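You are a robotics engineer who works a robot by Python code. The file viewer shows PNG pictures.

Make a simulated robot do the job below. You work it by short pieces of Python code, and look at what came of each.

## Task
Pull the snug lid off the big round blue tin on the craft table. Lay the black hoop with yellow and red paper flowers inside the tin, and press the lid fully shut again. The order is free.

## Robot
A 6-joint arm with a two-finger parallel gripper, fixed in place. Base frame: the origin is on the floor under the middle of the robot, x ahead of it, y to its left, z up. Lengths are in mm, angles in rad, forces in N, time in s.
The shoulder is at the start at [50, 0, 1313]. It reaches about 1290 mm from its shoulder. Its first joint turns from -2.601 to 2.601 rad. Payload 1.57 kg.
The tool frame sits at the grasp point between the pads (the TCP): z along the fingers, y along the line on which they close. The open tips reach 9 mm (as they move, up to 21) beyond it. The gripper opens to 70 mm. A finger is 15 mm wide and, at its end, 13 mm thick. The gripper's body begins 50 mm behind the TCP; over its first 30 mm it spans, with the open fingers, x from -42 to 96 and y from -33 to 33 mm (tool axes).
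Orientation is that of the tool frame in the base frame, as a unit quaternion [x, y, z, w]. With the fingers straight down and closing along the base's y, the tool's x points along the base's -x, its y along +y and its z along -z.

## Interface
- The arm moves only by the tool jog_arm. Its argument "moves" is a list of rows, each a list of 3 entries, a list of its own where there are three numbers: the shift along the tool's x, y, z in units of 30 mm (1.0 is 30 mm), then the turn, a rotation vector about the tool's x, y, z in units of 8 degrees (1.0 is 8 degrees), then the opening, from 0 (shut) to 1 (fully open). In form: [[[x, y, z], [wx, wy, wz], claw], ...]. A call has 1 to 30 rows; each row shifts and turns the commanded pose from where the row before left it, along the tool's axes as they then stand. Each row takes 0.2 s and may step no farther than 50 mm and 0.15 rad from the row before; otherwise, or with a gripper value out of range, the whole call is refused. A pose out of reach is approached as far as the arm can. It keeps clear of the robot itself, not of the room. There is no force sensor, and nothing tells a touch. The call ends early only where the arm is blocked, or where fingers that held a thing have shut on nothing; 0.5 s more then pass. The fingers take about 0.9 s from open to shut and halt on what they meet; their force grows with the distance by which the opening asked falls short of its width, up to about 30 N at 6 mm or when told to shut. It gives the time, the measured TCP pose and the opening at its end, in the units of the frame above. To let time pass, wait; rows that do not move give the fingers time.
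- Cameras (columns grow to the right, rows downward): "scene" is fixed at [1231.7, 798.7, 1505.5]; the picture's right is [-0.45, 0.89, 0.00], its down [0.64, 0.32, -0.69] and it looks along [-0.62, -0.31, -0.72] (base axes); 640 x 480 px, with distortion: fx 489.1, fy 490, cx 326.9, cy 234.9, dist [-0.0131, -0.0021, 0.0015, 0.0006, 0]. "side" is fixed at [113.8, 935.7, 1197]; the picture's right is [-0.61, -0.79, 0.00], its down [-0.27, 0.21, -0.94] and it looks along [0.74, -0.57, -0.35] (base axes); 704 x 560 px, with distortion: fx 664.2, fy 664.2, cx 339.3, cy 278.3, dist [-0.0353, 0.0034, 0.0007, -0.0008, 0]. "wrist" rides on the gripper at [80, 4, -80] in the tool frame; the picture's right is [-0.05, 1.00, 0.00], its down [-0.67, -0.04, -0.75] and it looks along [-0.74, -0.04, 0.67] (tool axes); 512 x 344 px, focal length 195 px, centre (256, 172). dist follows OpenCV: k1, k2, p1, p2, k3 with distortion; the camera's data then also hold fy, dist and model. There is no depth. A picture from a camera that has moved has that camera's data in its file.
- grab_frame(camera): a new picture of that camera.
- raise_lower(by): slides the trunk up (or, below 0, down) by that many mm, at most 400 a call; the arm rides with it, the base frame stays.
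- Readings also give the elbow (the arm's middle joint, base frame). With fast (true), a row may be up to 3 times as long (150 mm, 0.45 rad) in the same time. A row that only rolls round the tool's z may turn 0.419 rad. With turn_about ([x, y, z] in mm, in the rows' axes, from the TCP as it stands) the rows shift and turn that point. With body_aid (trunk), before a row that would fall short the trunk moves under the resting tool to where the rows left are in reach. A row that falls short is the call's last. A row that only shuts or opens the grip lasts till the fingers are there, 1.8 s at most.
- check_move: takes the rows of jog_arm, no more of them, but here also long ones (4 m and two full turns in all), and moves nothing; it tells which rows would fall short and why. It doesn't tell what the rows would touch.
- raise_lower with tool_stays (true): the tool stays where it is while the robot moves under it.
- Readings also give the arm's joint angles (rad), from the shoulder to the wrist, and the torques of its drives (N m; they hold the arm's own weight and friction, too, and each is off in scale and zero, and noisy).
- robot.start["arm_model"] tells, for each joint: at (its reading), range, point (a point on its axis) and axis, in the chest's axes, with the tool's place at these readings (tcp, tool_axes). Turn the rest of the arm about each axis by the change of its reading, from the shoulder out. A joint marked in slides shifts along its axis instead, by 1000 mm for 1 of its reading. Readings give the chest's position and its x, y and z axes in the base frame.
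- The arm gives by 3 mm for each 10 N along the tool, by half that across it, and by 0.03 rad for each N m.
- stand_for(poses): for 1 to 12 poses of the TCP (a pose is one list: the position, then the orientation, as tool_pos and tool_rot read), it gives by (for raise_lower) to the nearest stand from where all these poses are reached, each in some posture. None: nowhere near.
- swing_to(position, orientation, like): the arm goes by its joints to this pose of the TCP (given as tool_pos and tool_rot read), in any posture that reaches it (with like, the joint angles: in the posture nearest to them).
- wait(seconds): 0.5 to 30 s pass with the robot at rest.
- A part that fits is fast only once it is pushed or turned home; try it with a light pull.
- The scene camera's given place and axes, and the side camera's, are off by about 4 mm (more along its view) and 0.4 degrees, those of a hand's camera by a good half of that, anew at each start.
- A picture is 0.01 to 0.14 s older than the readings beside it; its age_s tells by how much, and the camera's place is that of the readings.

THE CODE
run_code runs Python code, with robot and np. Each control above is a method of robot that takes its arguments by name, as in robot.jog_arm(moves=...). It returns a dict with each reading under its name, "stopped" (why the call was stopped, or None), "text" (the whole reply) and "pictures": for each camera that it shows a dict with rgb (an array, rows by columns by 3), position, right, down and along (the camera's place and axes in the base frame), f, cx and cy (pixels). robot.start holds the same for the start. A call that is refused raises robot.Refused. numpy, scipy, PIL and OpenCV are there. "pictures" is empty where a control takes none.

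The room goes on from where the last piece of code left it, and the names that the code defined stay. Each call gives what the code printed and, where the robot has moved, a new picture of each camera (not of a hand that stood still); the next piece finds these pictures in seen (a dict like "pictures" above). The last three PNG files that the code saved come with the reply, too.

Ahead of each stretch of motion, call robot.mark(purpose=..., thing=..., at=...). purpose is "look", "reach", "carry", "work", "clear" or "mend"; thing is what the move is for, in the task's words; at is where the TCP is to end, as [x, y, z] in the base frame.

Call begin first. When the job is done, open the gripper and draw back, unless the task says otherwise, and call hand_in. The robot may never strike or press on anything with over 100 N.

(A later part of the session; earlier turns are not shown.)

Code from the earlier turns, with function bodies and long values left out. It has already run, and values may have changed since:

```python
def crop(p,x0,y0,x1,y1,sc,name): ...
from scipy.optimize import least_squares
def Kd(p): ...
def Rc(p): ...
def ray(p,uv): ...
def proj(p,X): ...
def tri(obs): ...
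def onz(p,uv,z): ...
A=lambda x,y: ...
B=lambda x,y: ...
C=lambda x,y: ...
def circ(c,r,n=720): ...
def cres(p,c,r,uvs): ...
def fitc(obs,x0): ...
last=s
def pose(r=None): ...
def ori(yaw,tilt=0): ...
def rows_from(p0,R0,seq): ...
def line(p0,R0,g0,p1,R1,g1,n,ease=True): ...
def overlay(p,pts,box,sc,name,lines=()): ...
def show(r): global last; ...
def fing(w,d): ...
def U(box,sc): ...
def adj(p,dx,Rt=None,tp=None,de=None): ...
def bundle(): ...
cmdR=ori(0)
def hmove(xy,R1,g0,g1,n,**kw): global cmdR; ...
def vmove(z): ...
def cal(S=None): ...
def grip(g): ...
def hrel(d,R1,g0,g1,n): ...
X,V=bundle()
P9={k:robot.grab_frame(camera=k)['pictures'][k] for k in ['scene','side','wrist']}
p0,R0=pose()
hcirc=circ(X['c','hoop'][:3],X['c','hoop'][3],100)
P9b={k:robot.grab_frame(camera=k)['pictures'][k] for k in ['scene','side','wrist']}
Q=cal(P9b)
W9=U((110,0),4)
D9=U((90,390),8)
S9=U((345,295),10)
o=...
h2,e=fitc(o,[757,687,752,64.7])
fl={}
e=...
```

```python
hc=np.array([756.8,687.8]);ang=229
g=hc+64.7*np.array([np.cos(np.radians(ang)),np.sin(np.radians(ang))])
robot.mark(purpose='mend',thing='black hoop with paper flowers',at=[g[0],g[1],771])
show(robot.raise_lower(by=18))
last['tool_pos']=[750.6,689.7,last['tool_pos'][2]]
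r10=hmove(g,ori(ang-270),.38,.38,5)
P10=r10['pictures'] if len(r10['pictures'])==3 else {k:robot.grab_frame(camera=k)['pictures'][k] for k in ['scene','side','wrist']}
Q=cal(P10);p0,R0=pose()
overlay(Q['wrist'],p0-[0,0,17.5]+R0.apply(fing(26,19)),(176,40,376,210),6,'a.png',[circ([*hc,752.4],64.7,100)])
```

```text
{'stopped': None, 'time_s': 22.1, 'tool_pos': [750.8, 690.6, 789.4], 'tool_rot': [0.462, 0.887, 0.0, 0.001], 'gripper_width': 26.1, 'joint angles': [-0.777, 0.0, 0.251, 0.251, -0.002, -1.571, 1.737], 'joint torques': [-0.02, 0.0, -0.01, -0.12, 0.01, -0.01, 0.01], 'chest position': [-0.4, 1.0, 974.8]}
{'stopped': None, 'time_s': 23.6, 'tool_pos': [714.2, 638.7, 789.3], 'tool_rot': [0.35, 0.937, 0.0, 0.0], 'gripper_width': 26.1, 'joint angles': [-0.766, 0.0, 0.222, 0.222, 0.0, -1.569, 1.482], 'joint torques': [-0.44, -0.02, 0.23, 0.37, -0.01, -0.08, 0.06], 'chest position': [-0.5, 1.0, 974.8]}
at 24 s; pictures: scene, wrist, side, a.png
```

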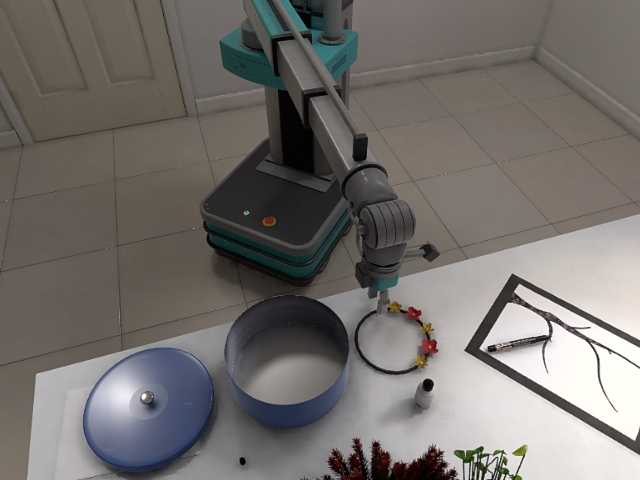

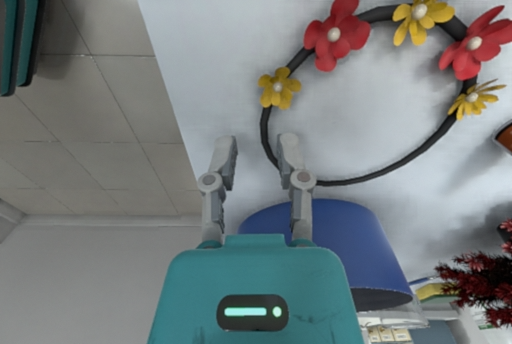

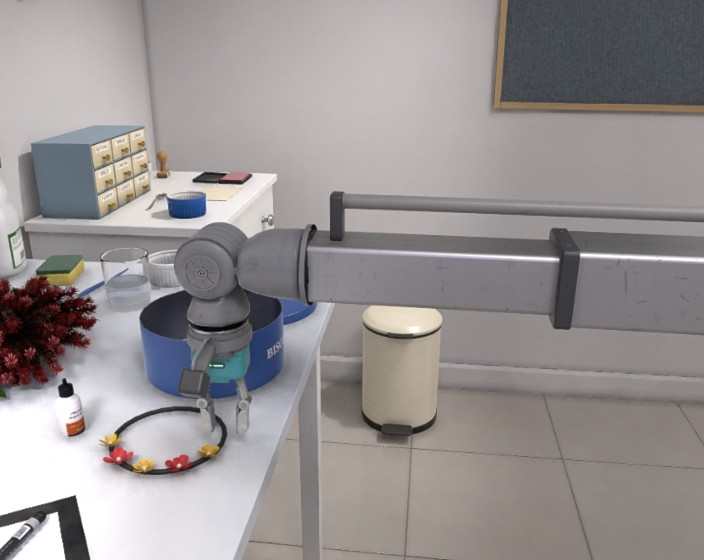

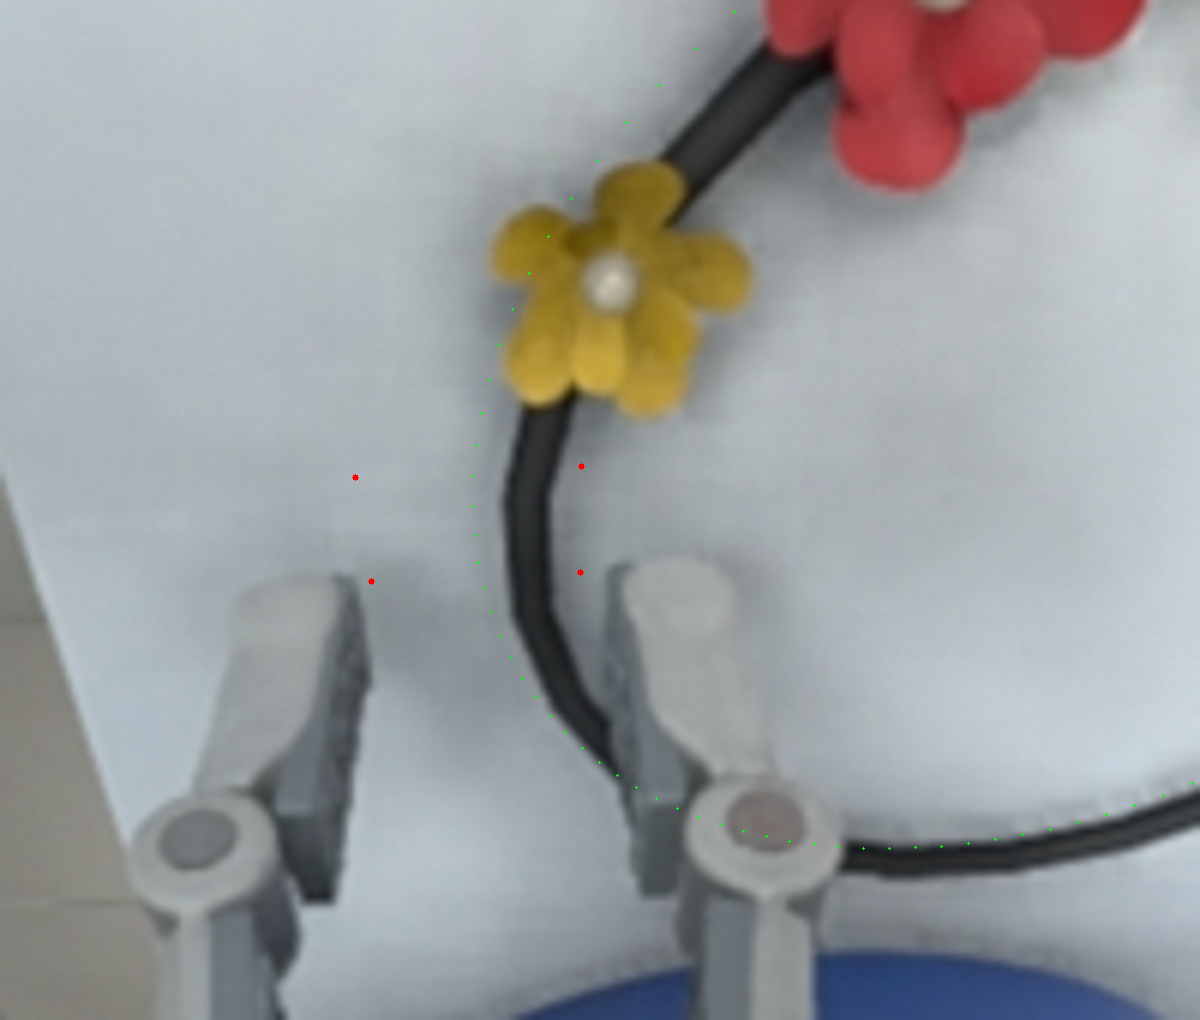

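```python
def grab(): return {k:robot.grab_frame(camera=k)['pictures'][k] for k in ['scene','side','wrist']}
from scipy.ndimage import map_coordinates
def hoopfit(Q,c,z=752.4,cams=('wrist','side','scene'),a0=222,a1=410,free=False):
    obs=[]
    for k in cams:
        p=Q[k];gr=p['rgb'].astype(float).max(2);uvs=[]
        for a in np.radians(np.arange(a0,a1,6)):
            rr=np.linspace(52,78,105);L=np.c_[c[0]+rr*np.cos(a),c[1]+rr*np.sin(a),np.full(len(rr),z)]
            uv=proj(p,L);v=map_coordinates(gr,[uv[:,1],uv[:,0]],order=1,cval=0)
            th=(v.min()+np.percentile(v,75))/2;m=np.where(v<th)[0]
            if v.min()<65 and len(m) and m[0]>2 and m[-1]<102 and m[-1]-m[0]+1==len(m) and len(m)<60 and min(v[0],v[-1])>100: uvs.append((uv[m[0]]+uv[m[-1]])/2)
        obs.append((p,uvs))
    f=lambda x:np.concatenate([cres(p,[x[0],x[1],x[2] if free else z],64.7,u) for p,u in obs])
    r=least_squares(f,[c[0],c[1],z] if free else c[:2],loss='soft_l1');return r.x.round(1),r.fun.std().round(2),[len(u) for p,u in obs]
print(hoopfit(cal(P10),[762,691]))
show(robot.wait(seconds=1))
P11=grab();print(hoopfit(cal(P11),[762,691]),hoopfit(cal(P11),[762,691],free=True))
```

```text
(array([762.8, 691. ]), np.float64(0.68), [24, 27, 27])
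{'stopped': None, 'time_s': 24.6, 'tool_pos': [714.2, 638.8, 789.3], 'tool_rot': [0.351, 0.936, 0.001, 0.0], 'gripper_width': 26.1, 'joint angles': [-0.766, 0.0, 0.222, 0.222, 0.0, -1.569, 1.484], 'joint torques': [-0.07, -0.03, -0.36, -0.03, 0.01, -0.01, 0.01], 'chest position': [-0.5, 1.0, 974.8]}
(array([762.8, 690.9]), np.float64(0.63), [23, 28, 27]) (array([763. , 690.7, 752. ]), np.float64(0.61), [23, 28, 27])
at 25 s; pictures: scene, wrist, side
```

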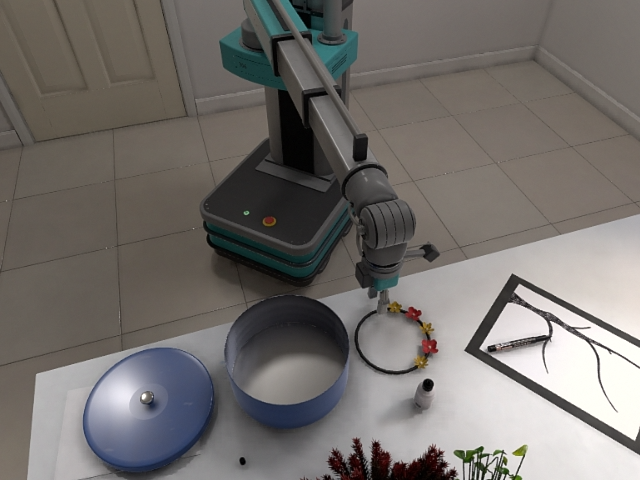

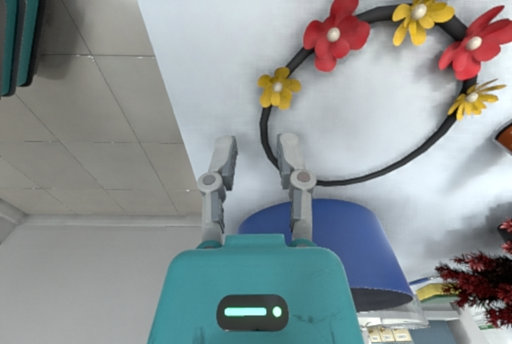

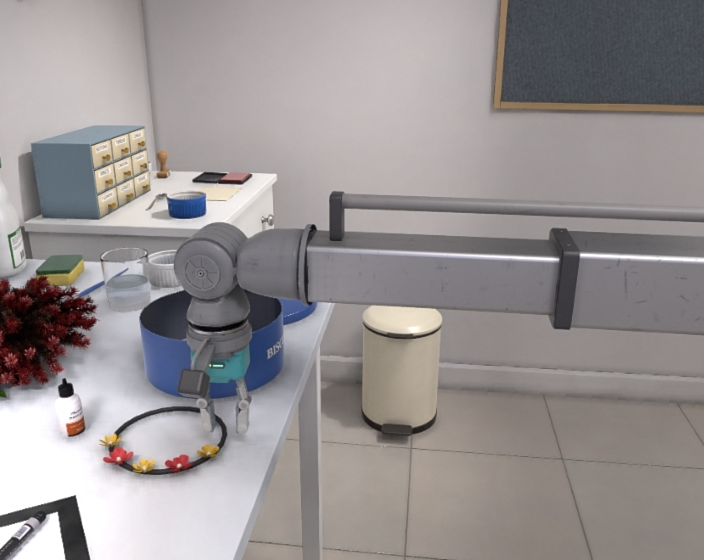

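```python
hc=np.array([762.8,690.9]);g=hc+64.7*np.array([np.cos(np.radians(ang)),np.sin(np.radians(ang))])
robot.mark(purpose='reach',thing='black hoop with paper flowers',at=[g[0],g[1],771])
hmove(g,ori(ang-270),.38,.38,1)
show(robot.raise_lower(by=-18))
P12=grab();f=hoopfit(cal(P12),hc,a0=250);print(f)
if np.linalg.norm(f[0]-hc)<3:
    r13=grip(0)
P13=grab();Q=cal(P13);p0,R0=pose()
overlay(Q['wrist'],[],(176,60,376,210),6,'a.png',[circ([*hc,752.4],64.7,100)])
overlay(Q['side'],[],(90,380,260,490),7,'b.png',[circ([*hc,752.4],64.7,100)])
```

```text
{'stopped': None, 'time_s': 25.1, 'tool_pos': [721.2, 643.1, 789.7], 'tool_rot': [0.351, 0.936, 0.001, 0.0], 'gripper_width': 26.1, 'joint angles': [-0.764, 0.0, 0.225, 0.225, 0.0, -1.569, 1.48], 'joint torques': [0.19, -0.04, -0.42, -0.04, 0.03, -0.07, -0.02], 'chest position': [-0.5, 1.0, 974.8]}
{'stopped': None, 'time_s': 26.0, 'tool_pos': [720.7, 643.3, 771.4], 'tool_rot': [0.351, 0.936, 0.0, 0.0], 'gripper_width': 26.1, 'joint angles': [-0.764, 0.0, 0.225, 0.225, 0.0, -1.569, 1.48], 'joint torques': [-0.1, -0.06, -0.38, -0.31, 0.03, 0.06, 0.0], 'chest position': [0.3, 0.4, 957.4]}
(array([763. , 690.2]), np.float64(0.74), [18, 18, 23])
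{'stopped': None, 'time_s': 27.0, 'tool_pos': [720.7, 643.3, 771.7], 'tool_rot': [0.351, 0.936, 0.0, 0.0], 'gripper_width': 6.1, 'joint angles': [-0.764, 0.0, 0.225, 0.225, 0.0, -1.569, 1.48], 'joint torques': [-0.1, -0.02, 0.1, 0.32, 0.02, -0.03, 0.01], 'chest position': [0.3, 0.4, 957.6]}
at 27 s; pictures: scene, wrist, side, a.png, b.png
```

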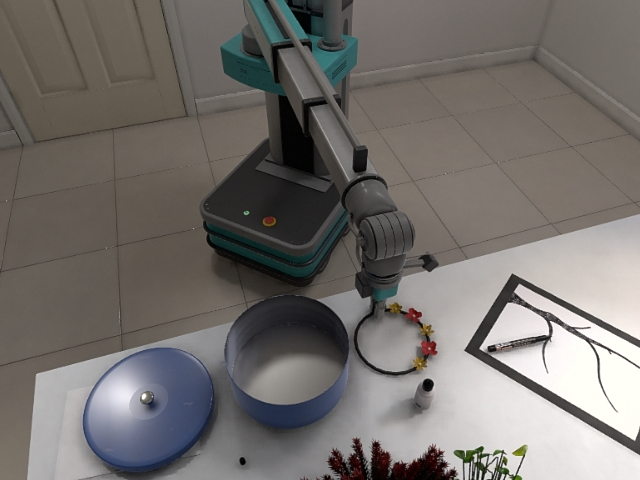

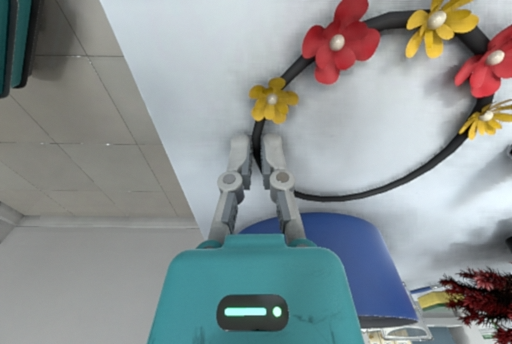

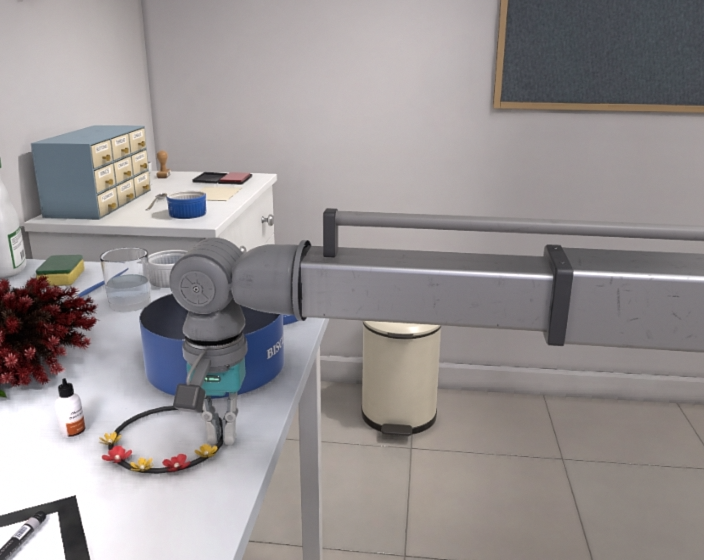

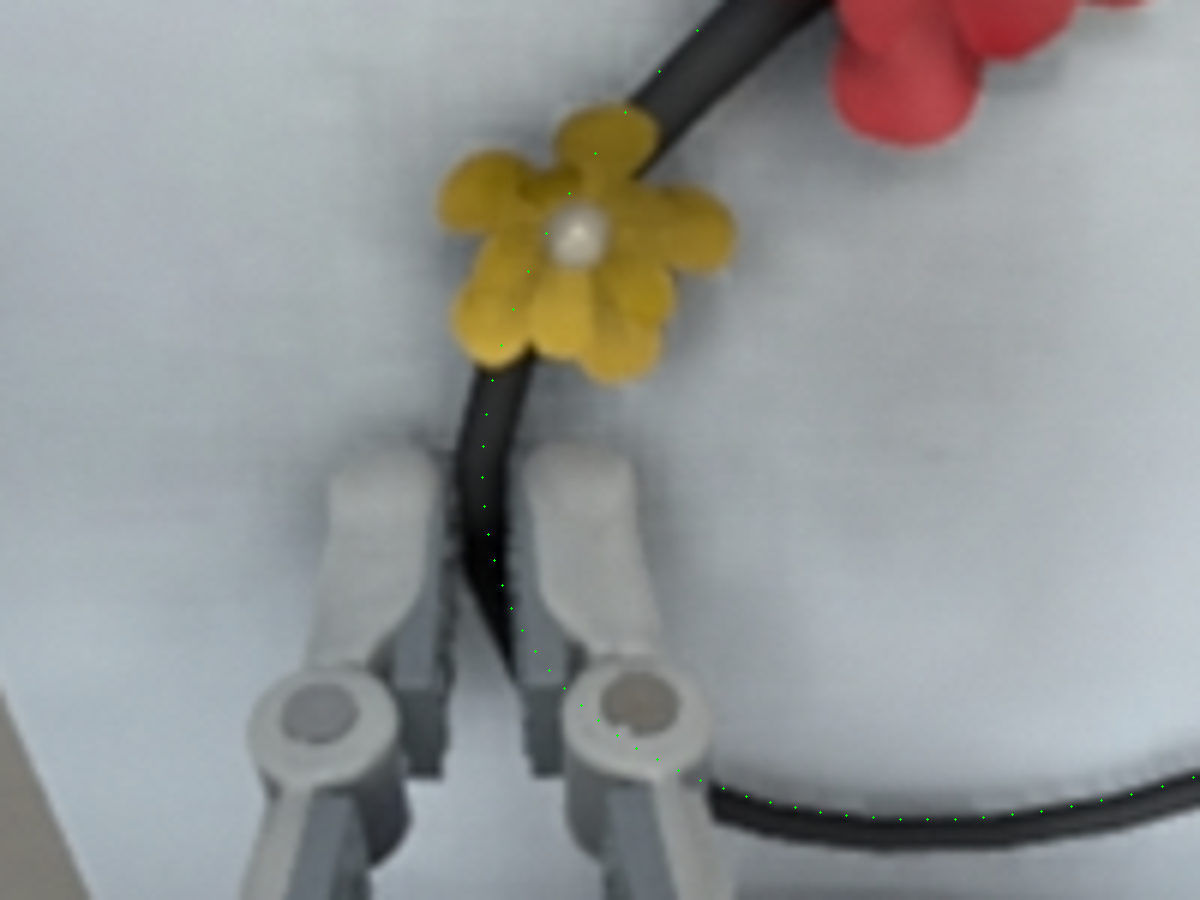

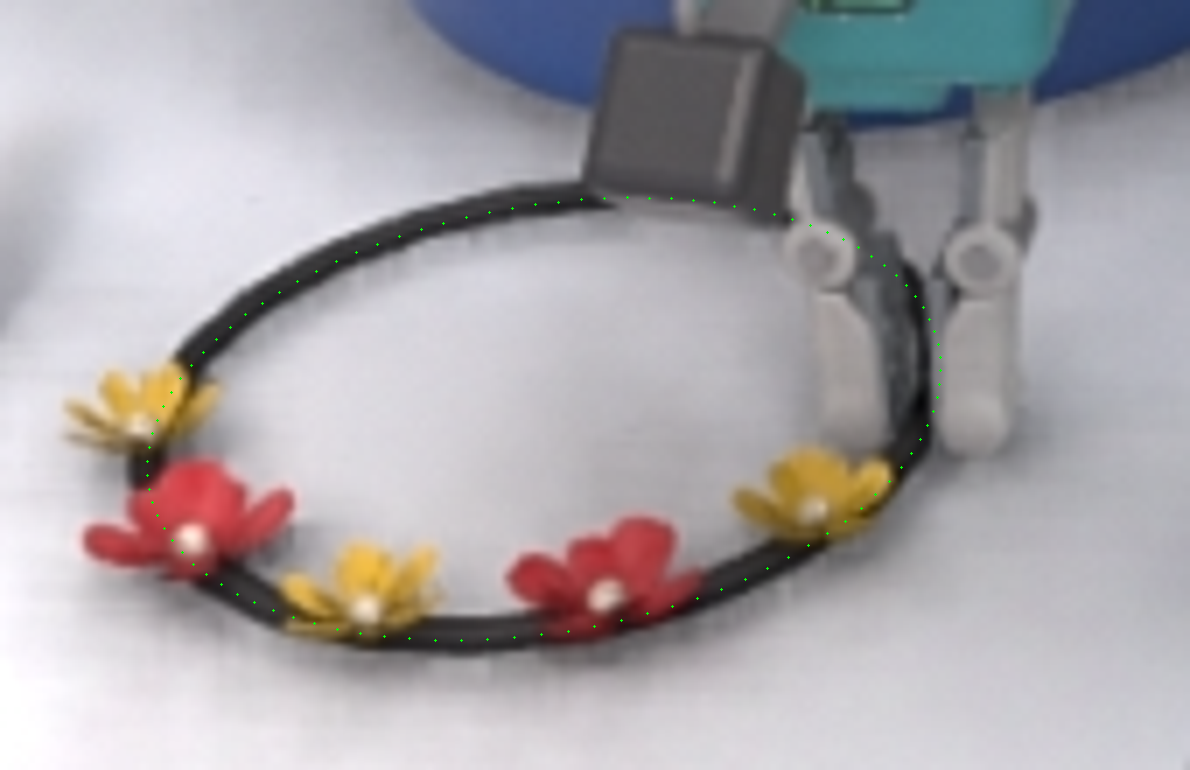

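```python
f13=hoopfit(cal(P13),hc,a0=250);print(f13)
robot.mark(purpose='carry',thing='black hoop with paper flowers',at=[870,516,775])
r14=show(robot.raise_lower(by=108))
P14=grab();Q=cal(P14);p0,R0=pose()
hcirc=circ([*f13[0],752.4+108],64.7,100)
overlay(Q['side'],[],(80,260,300,420),6,'a.png',[hcirc])
overlay(Q['scene'],[],(320,240,460,370),7,'b.png',[hcirc])
```

```text
(array([765.1, 689.4]), np.float64(0.99), [20, 16, 20])
{'stopped': None, 'time_s': 28.8, 'tool_pos': [720.7, 643.5, 878.5], 'tool_rot': [0.351, 0.936, 0.0, 0.0], 'gripper_width': 6.1, 'joint angles': [-0.764, 0.0, 0.225, 0.225, 0.0, -1.569, 1.482], 'joint torques': [-0.08, -0.04, 0.17, 0.3, 0.01, -0.04, 0.0], 'chest position': [0.4, 0.1, 1064.2]}
at 29 s; pictures: scene, wrist, side, a.png, b.png
```

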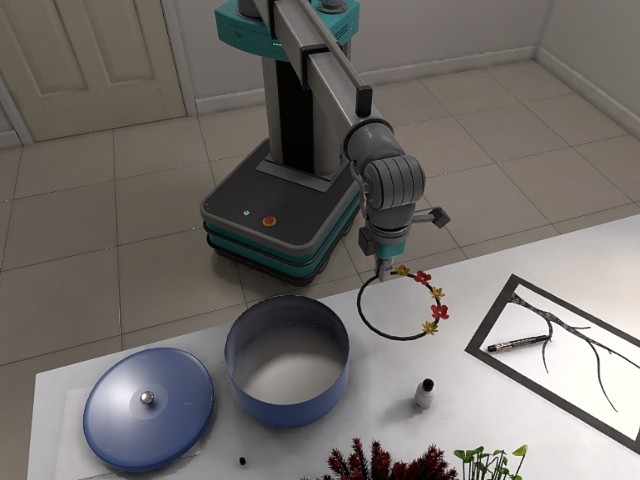

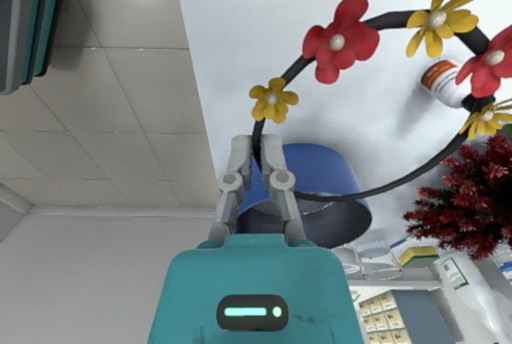

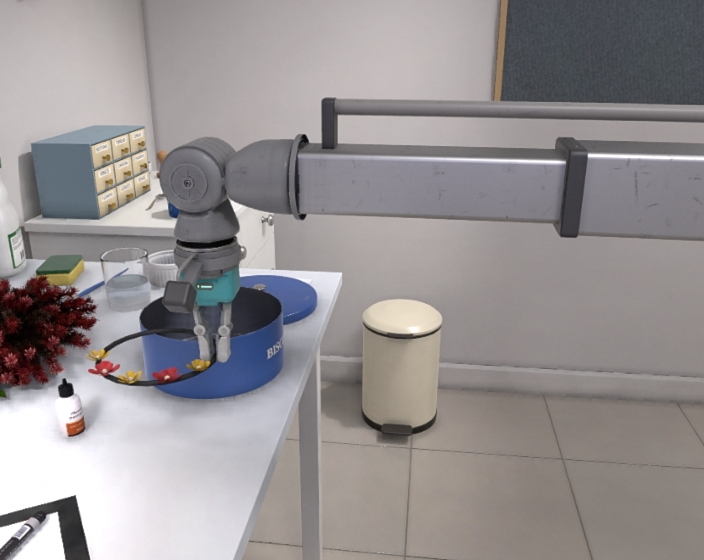

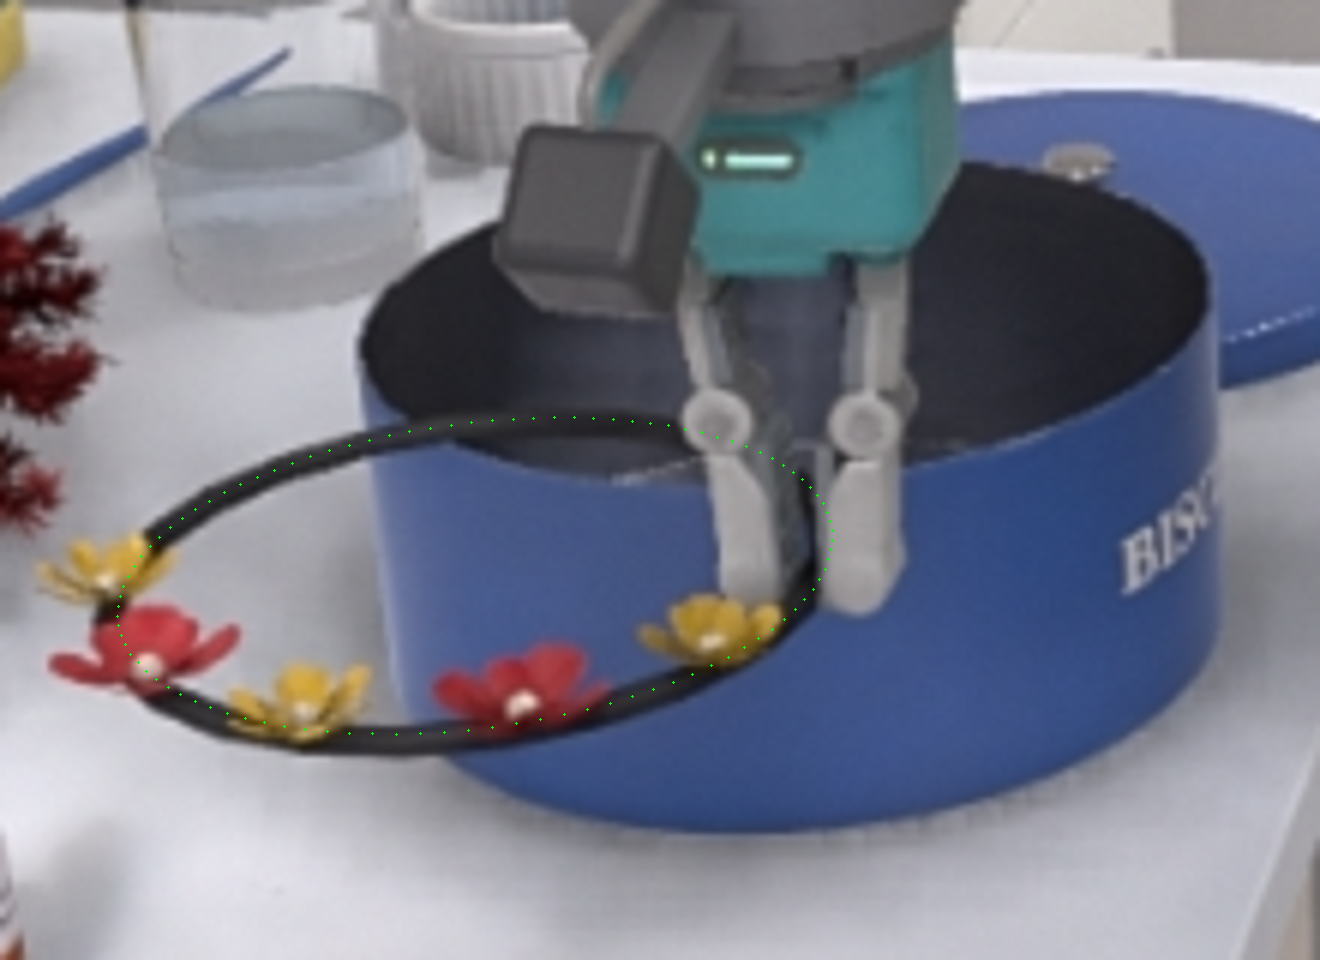

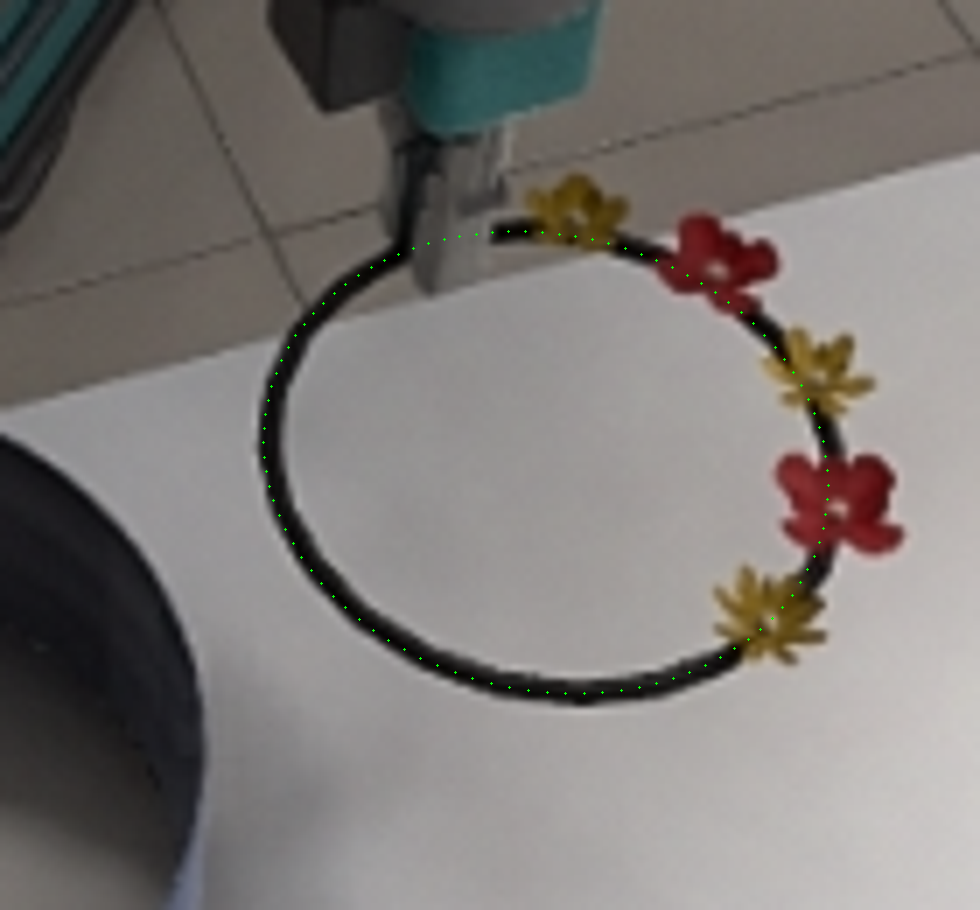

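```python
from scipy.optimize import minimize
tc=np.array([897.7,558.6]);off=np.array([44.5,47.5])
body=cmdR.apply([[24,33,0],[24,-33,0],[-24,33,0],[-24,-33,0],[-42,20,0],[-42,-20,0]])[:,:2]
fa=np.radians(np.array([197.5,165.5,133,100.3,68.2])-2);fr=np.array([12.5,15,13.5,16,13])
def clr(t):
    b=95-np.linalg.norm(t+body,axis=1)
    f=95-fr-np.linalg.norm(t+off+65*np.c_[np.cos(fa),np.sin(fa)],axis=1)
    return np.r_[b,f,95-67.5-np.linalg.norm(t+off)]
t=minimize(lambda t:-clr(t).min(),-off,method='Nelder-Mead').x
print(t,clr(t).round(1),tc+t)
robot.mark(purpose='carry',thing='black hoop with paper flowers',at=[*(tc+t),774])
r15=hmove(tc+t,cmdR,0,0,9)
P15=grab();Q=cal(P15);p0,R0=pose()
rim=circ([*tc,834],96.3,150)
overlay(Q['wrist'],[],(0,0,512,344),2,'a.png',[rim,circ([*tc,752],94.5,150)])
overlay(Q['scene'],[],(200,240,380,440),5,'b.png',[rim,circ([*tc,752],94.5,150)])
overlay(Q['side'],[],(120,200,320,410),5,'c.png',[rim,circ([*tc,752],94.5,150)])
```

```text
[-34.67970366 -39.89444937] [63.8  5.8 63.8  5.8 41.7 10.9 28.8 21.4 16.   7.1  5.8 15.1] [863.02029634 518.70555063]
{'stopped': None, 'time_s': 31.0, 'tool_pos': [863.9, 518.5, 878.9], 'tool_rot': [0.35, 0.937, 0.0, 0.0], 'gripper_width': 6.1, 'joint angles': [-0.567, 0.0, 0.243, 0.243, 0.0, -1.571, 1.283], 'joint torques': [-0.25, 0.0, -0.3, -0.23, -0.08, 0.05, 0.06], 'chest position': [0.4, 0.1, 1064.0]}
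at 31 s; pictures: scene, wrist, side, a.png, b.png, c.png
```

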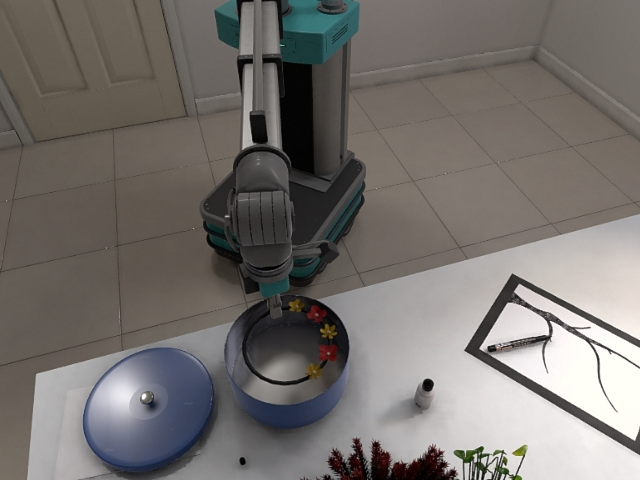

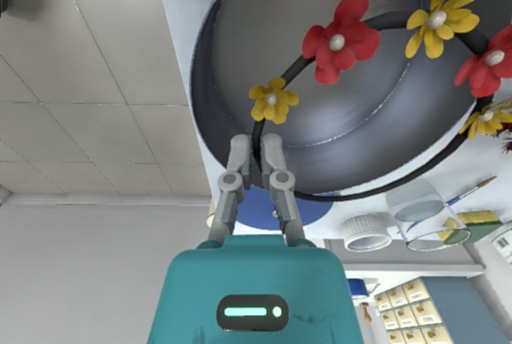

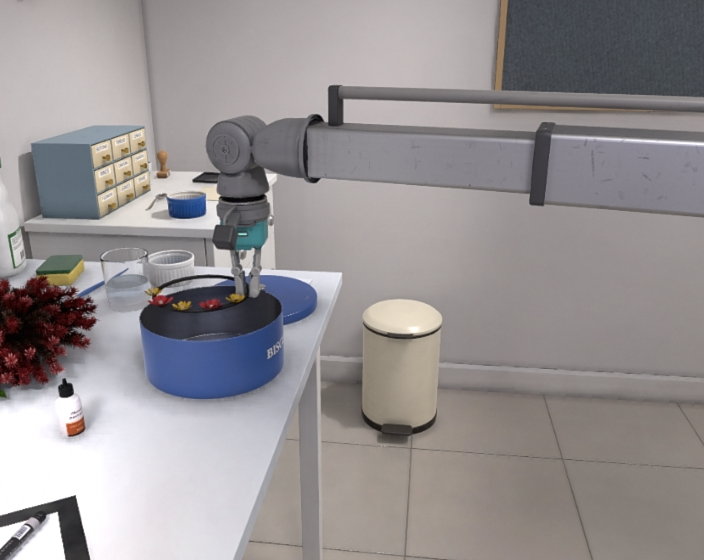

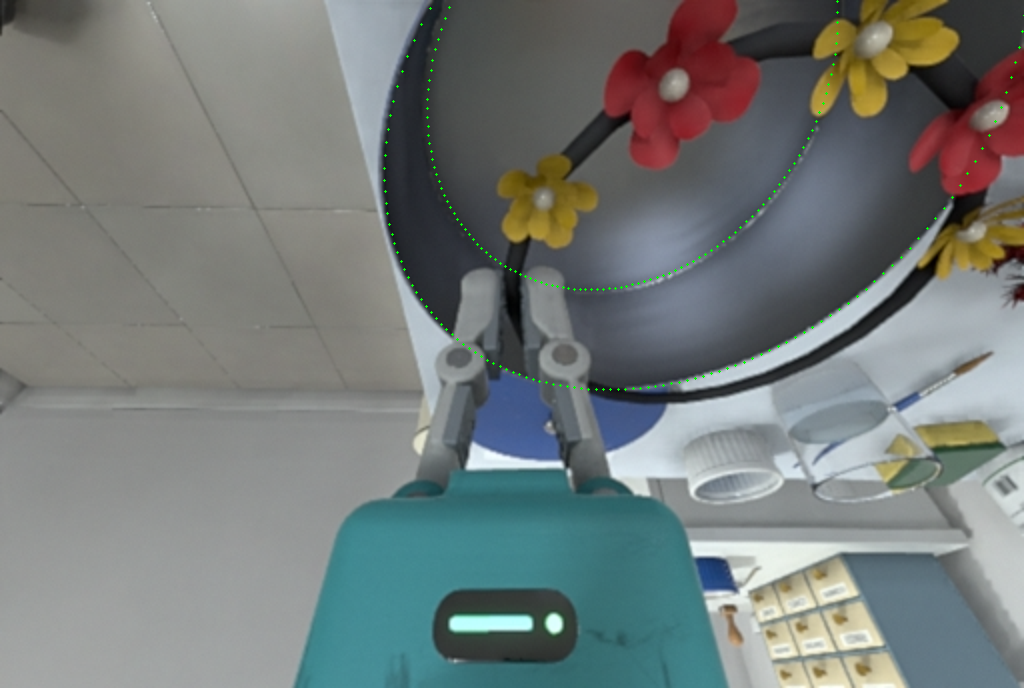

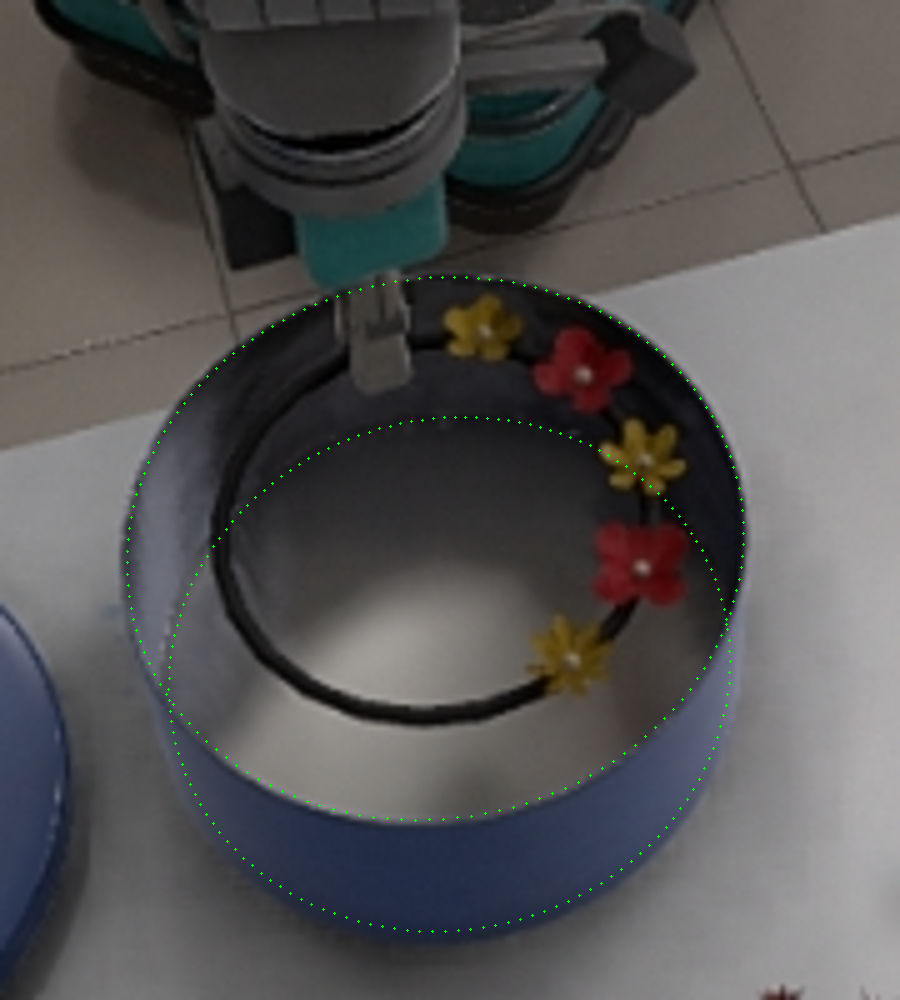

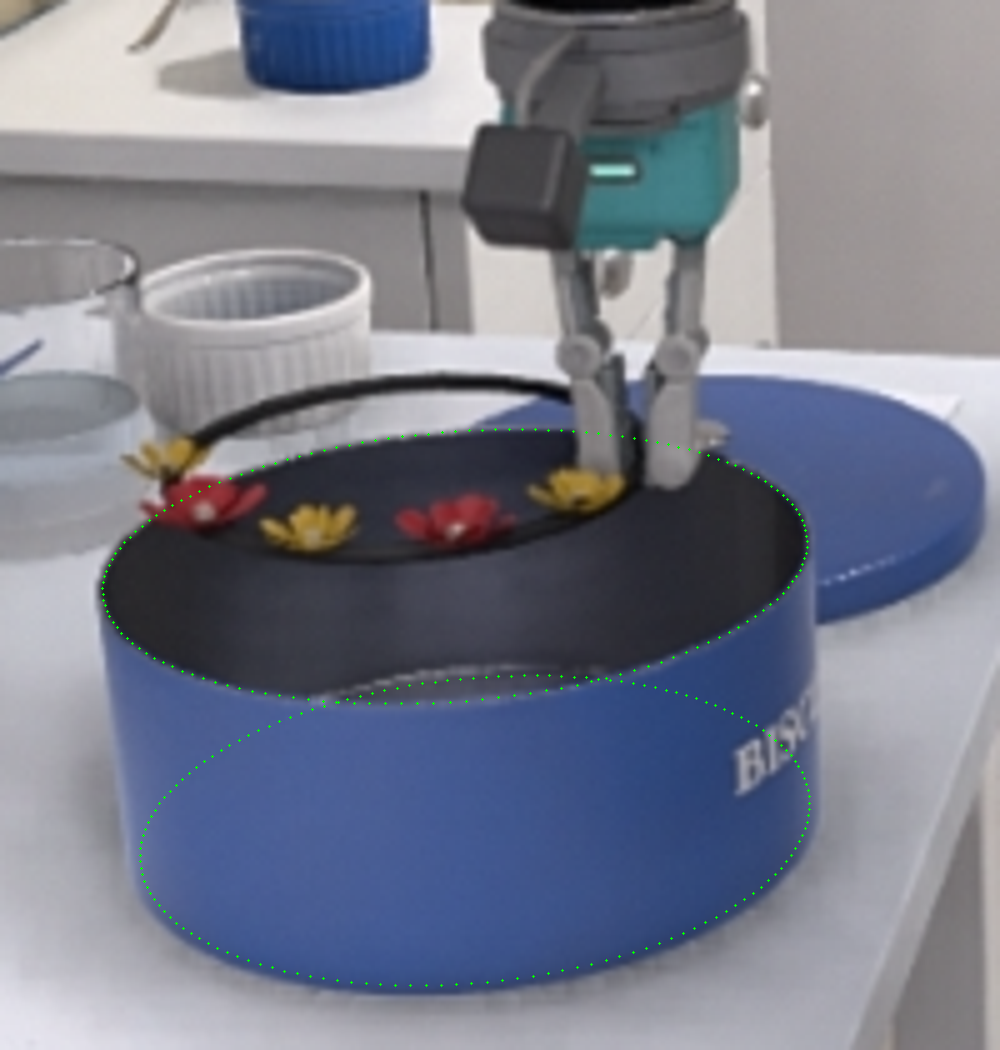

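```python
r16=show(robot.raise_lower(by=-104))
P16=grab();Q=cal(P16);p0,R0=pose()
overlay(Q['wrist'],[],(0,0,512,344),2,'a.png',[circ([*tc,752],94.5,150)])
overlay(Q['scene'],[],(200,240,380,440),5,'b.png',[rim])
overlay(Q['side'],[],(120,200,320,410),5,'c.png',[rim])
```

```text
{'stopped': None, 'time_s': 32.7, 'tool_pos': [865.5, 518.5, 775.8], 'tool_rot': [0.351, 0.936, 0.0, 0.0], 'gripper_width': 6.1, 'joint angles': [-0.567, 0.0, 0.243, 0.243, 0.0, -1.569, 1.285], 'joint torques': [-0.17, -0.03, -0.04, 0.07, 0.01, -0.02, 0.01], 'chest position': [-0.7, 0.2, 961.5]}
at 33 s; pictures: scene, wrist, side, a.png, b.png, c.png
```

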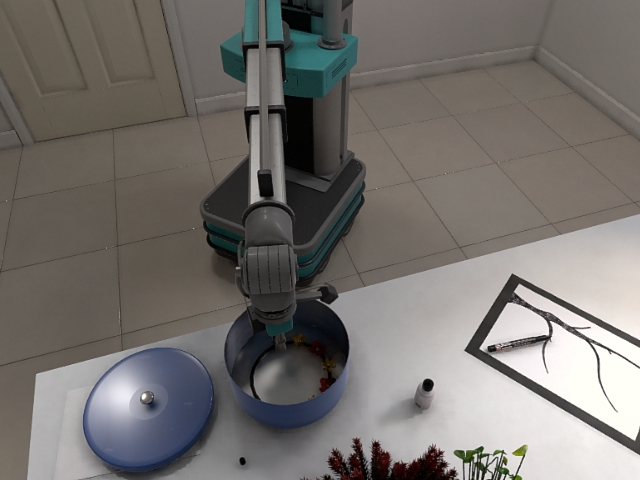

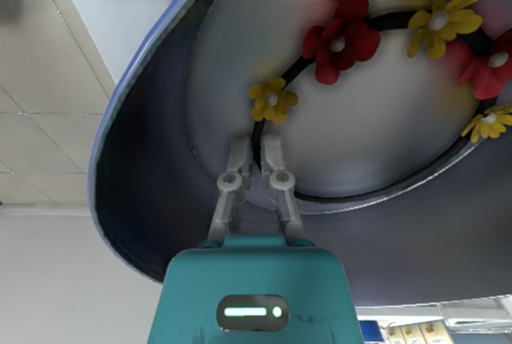

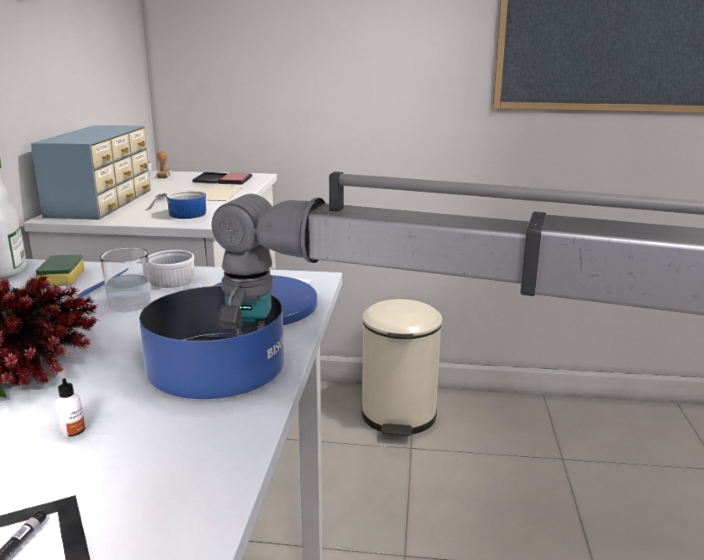

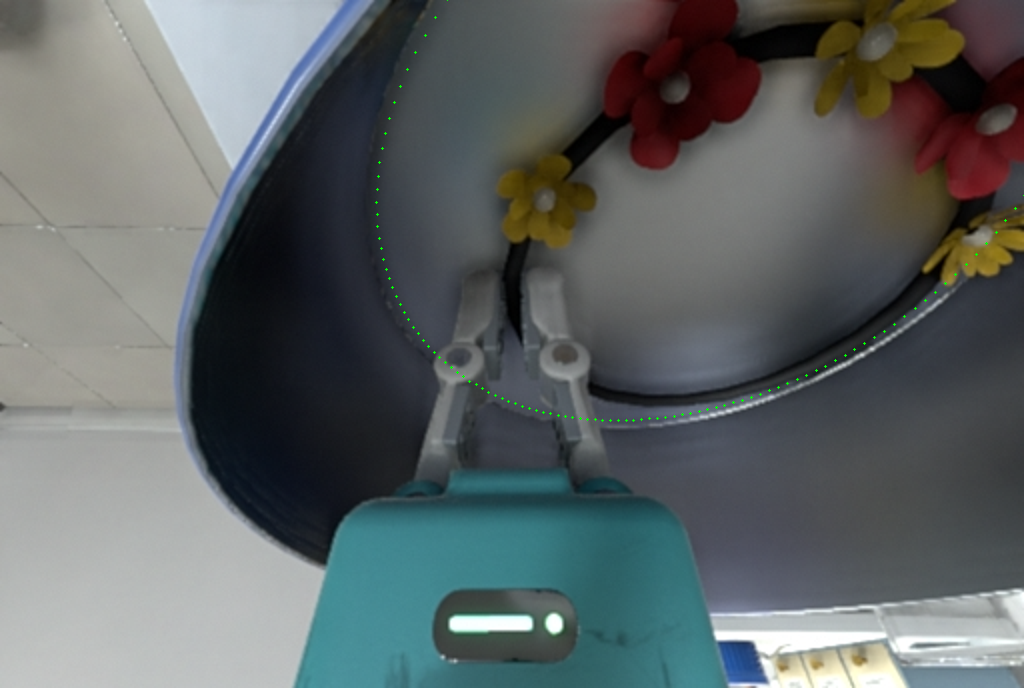

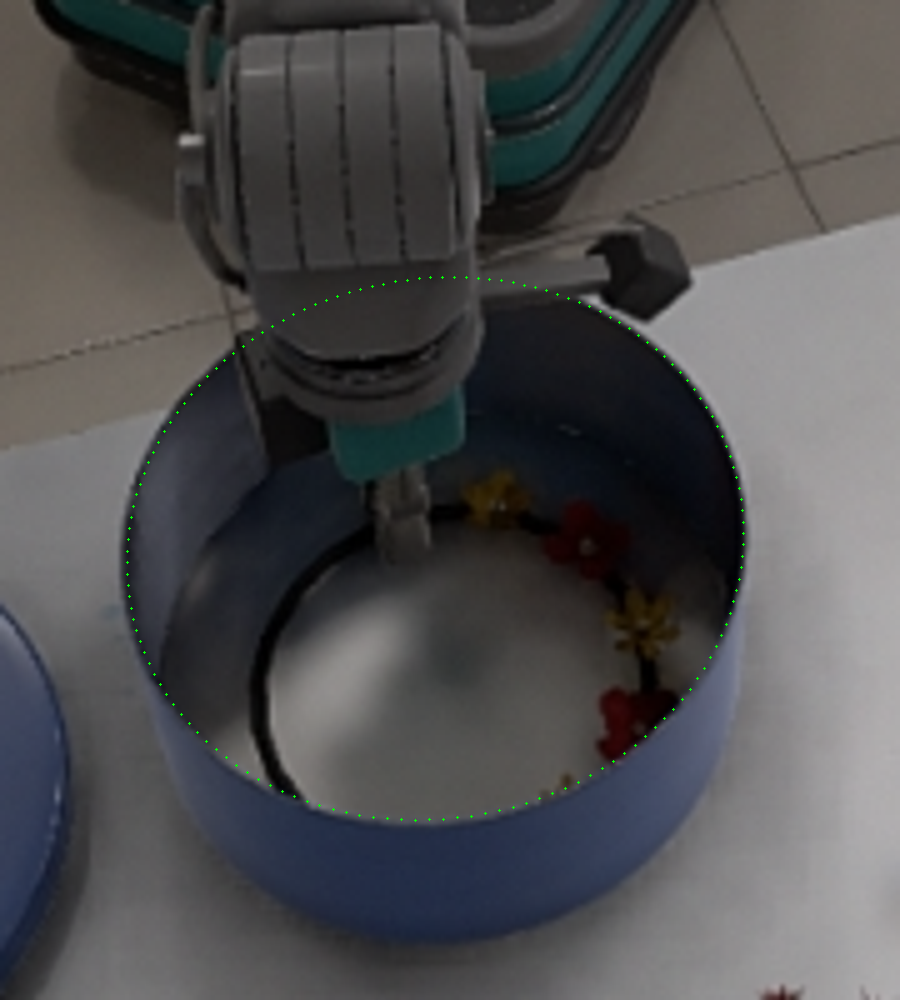

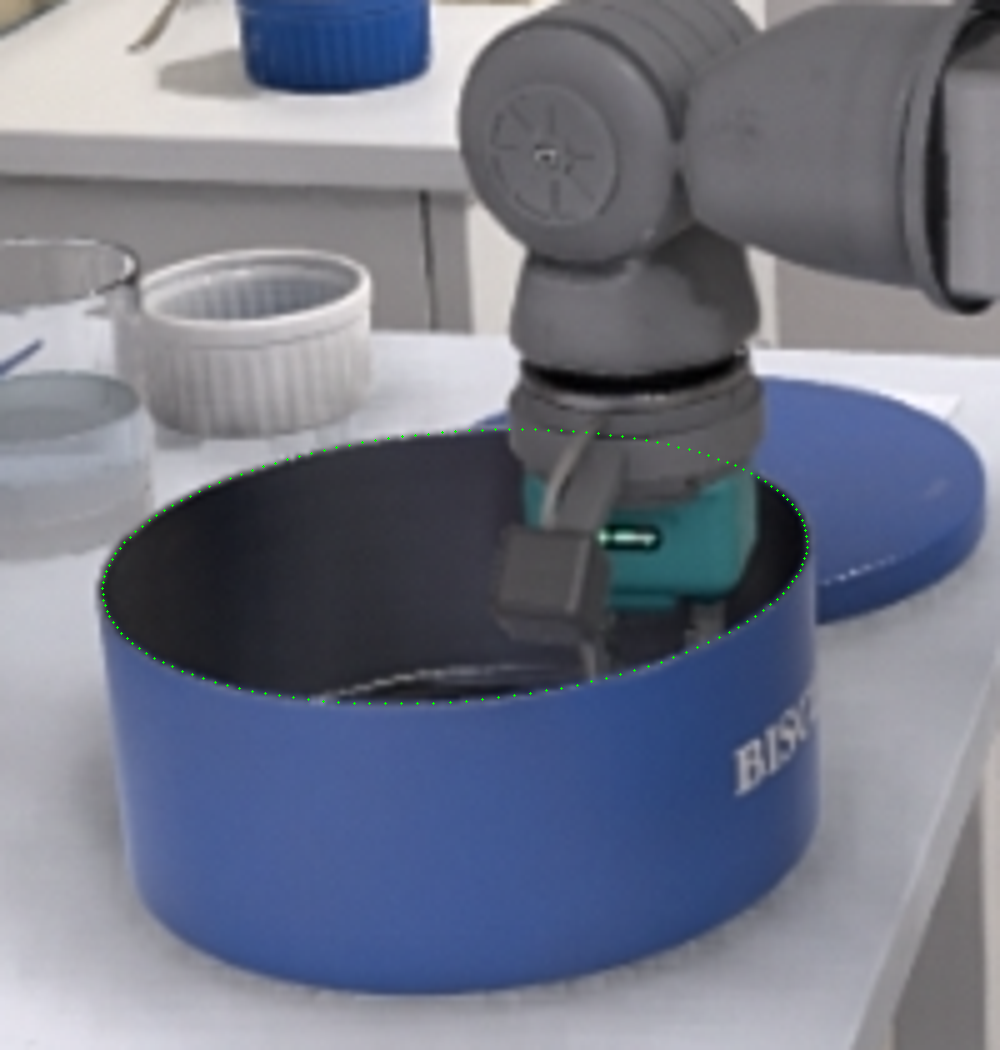

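```python
robot.mark(purpose='clear',thing='black hoop with paper flowers',at=[864,518.5,872])
grip(0.3)
show(robot.raise_lower(by=97))
robot.mark(purpose='reach',thing='lid of the blue tin',at=[1051.5,392,791])
print(last['tool_pos'])
last['tool_pos']=[864.3,518.6,last['tool_pos'][2]]
r17=hmove([1051.3,392],ori(0),.3,.55,10)
P17=grab();Q=cal(P17);p0,R0=pose()
kn=circ([1051.5,391.5,782],10.5,40)
overlay(Q['wrist'],p0-[0,0,80]+R0.apply(fing(38,9)),(196,40,336,160),8,'a.png',[kn])
overlay(Q['scene'],[],(70,280,370,480),4,'b.png',[rim,kn])
overlay(Q['side'],[],(225,255,325,330),10,'c.png',[rim,kn])
```

```text
{'stopped': None, 'time_s': 33.5, 'tool_pos': [865.6, 518.6, 775.7], 'tool_rot': [0.351, 0.936, 0.0, 0.0], 'gripper_width': 20.8, 'joint angles': [-0.567, 0.0, 0.243, 0.243, 0.0, -1.571, 1.285], 'joint torques': [-0.04, 0.02, -0.29, -0.13, 0.03, -0.01, 0.01], 'chest position': [-0.7, 0.3, 961.5]}
{'stopped': None, 'time_s': 35.0, 'tool_pos': [863.6, 519.9, 874.3], 'tool_rot': [0.351, 0.936, 0.0, 0.0], 'gripper_width': 20.8, 'joint angles': [-0.567, 0.0, 0.243, 0.243, 0.0, -1.571, 1.285], 'joint torques': [0.09, -0.02, 0.35, 0.34, 0.02, 0.01, 0.01], 'chest position': [-0.8, 0.6, 1059.0]}
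[863.6, 519.9, 874.3]
{'stopped': None, 'time_s': 37.4, 'tool_pos': [1052.0, 391.6, 872.3], 'tool_rot': [0.0, 1.0, 0.001, -0.001], 'gripper_width': 38.5, 'joint angles': [-0.372, 0.0, 0.298, 0.298, 0.002, -1.571, 0.374], 'joint torques': [-0.04, -0.05, 0.3, 0.21, -0.08, 0.07, 0.07], 'chest position': [0.6, 1.3, 1058.1]}
at 37 s; pictures: scene, wrist, side, a.png, b.png, c.png
```

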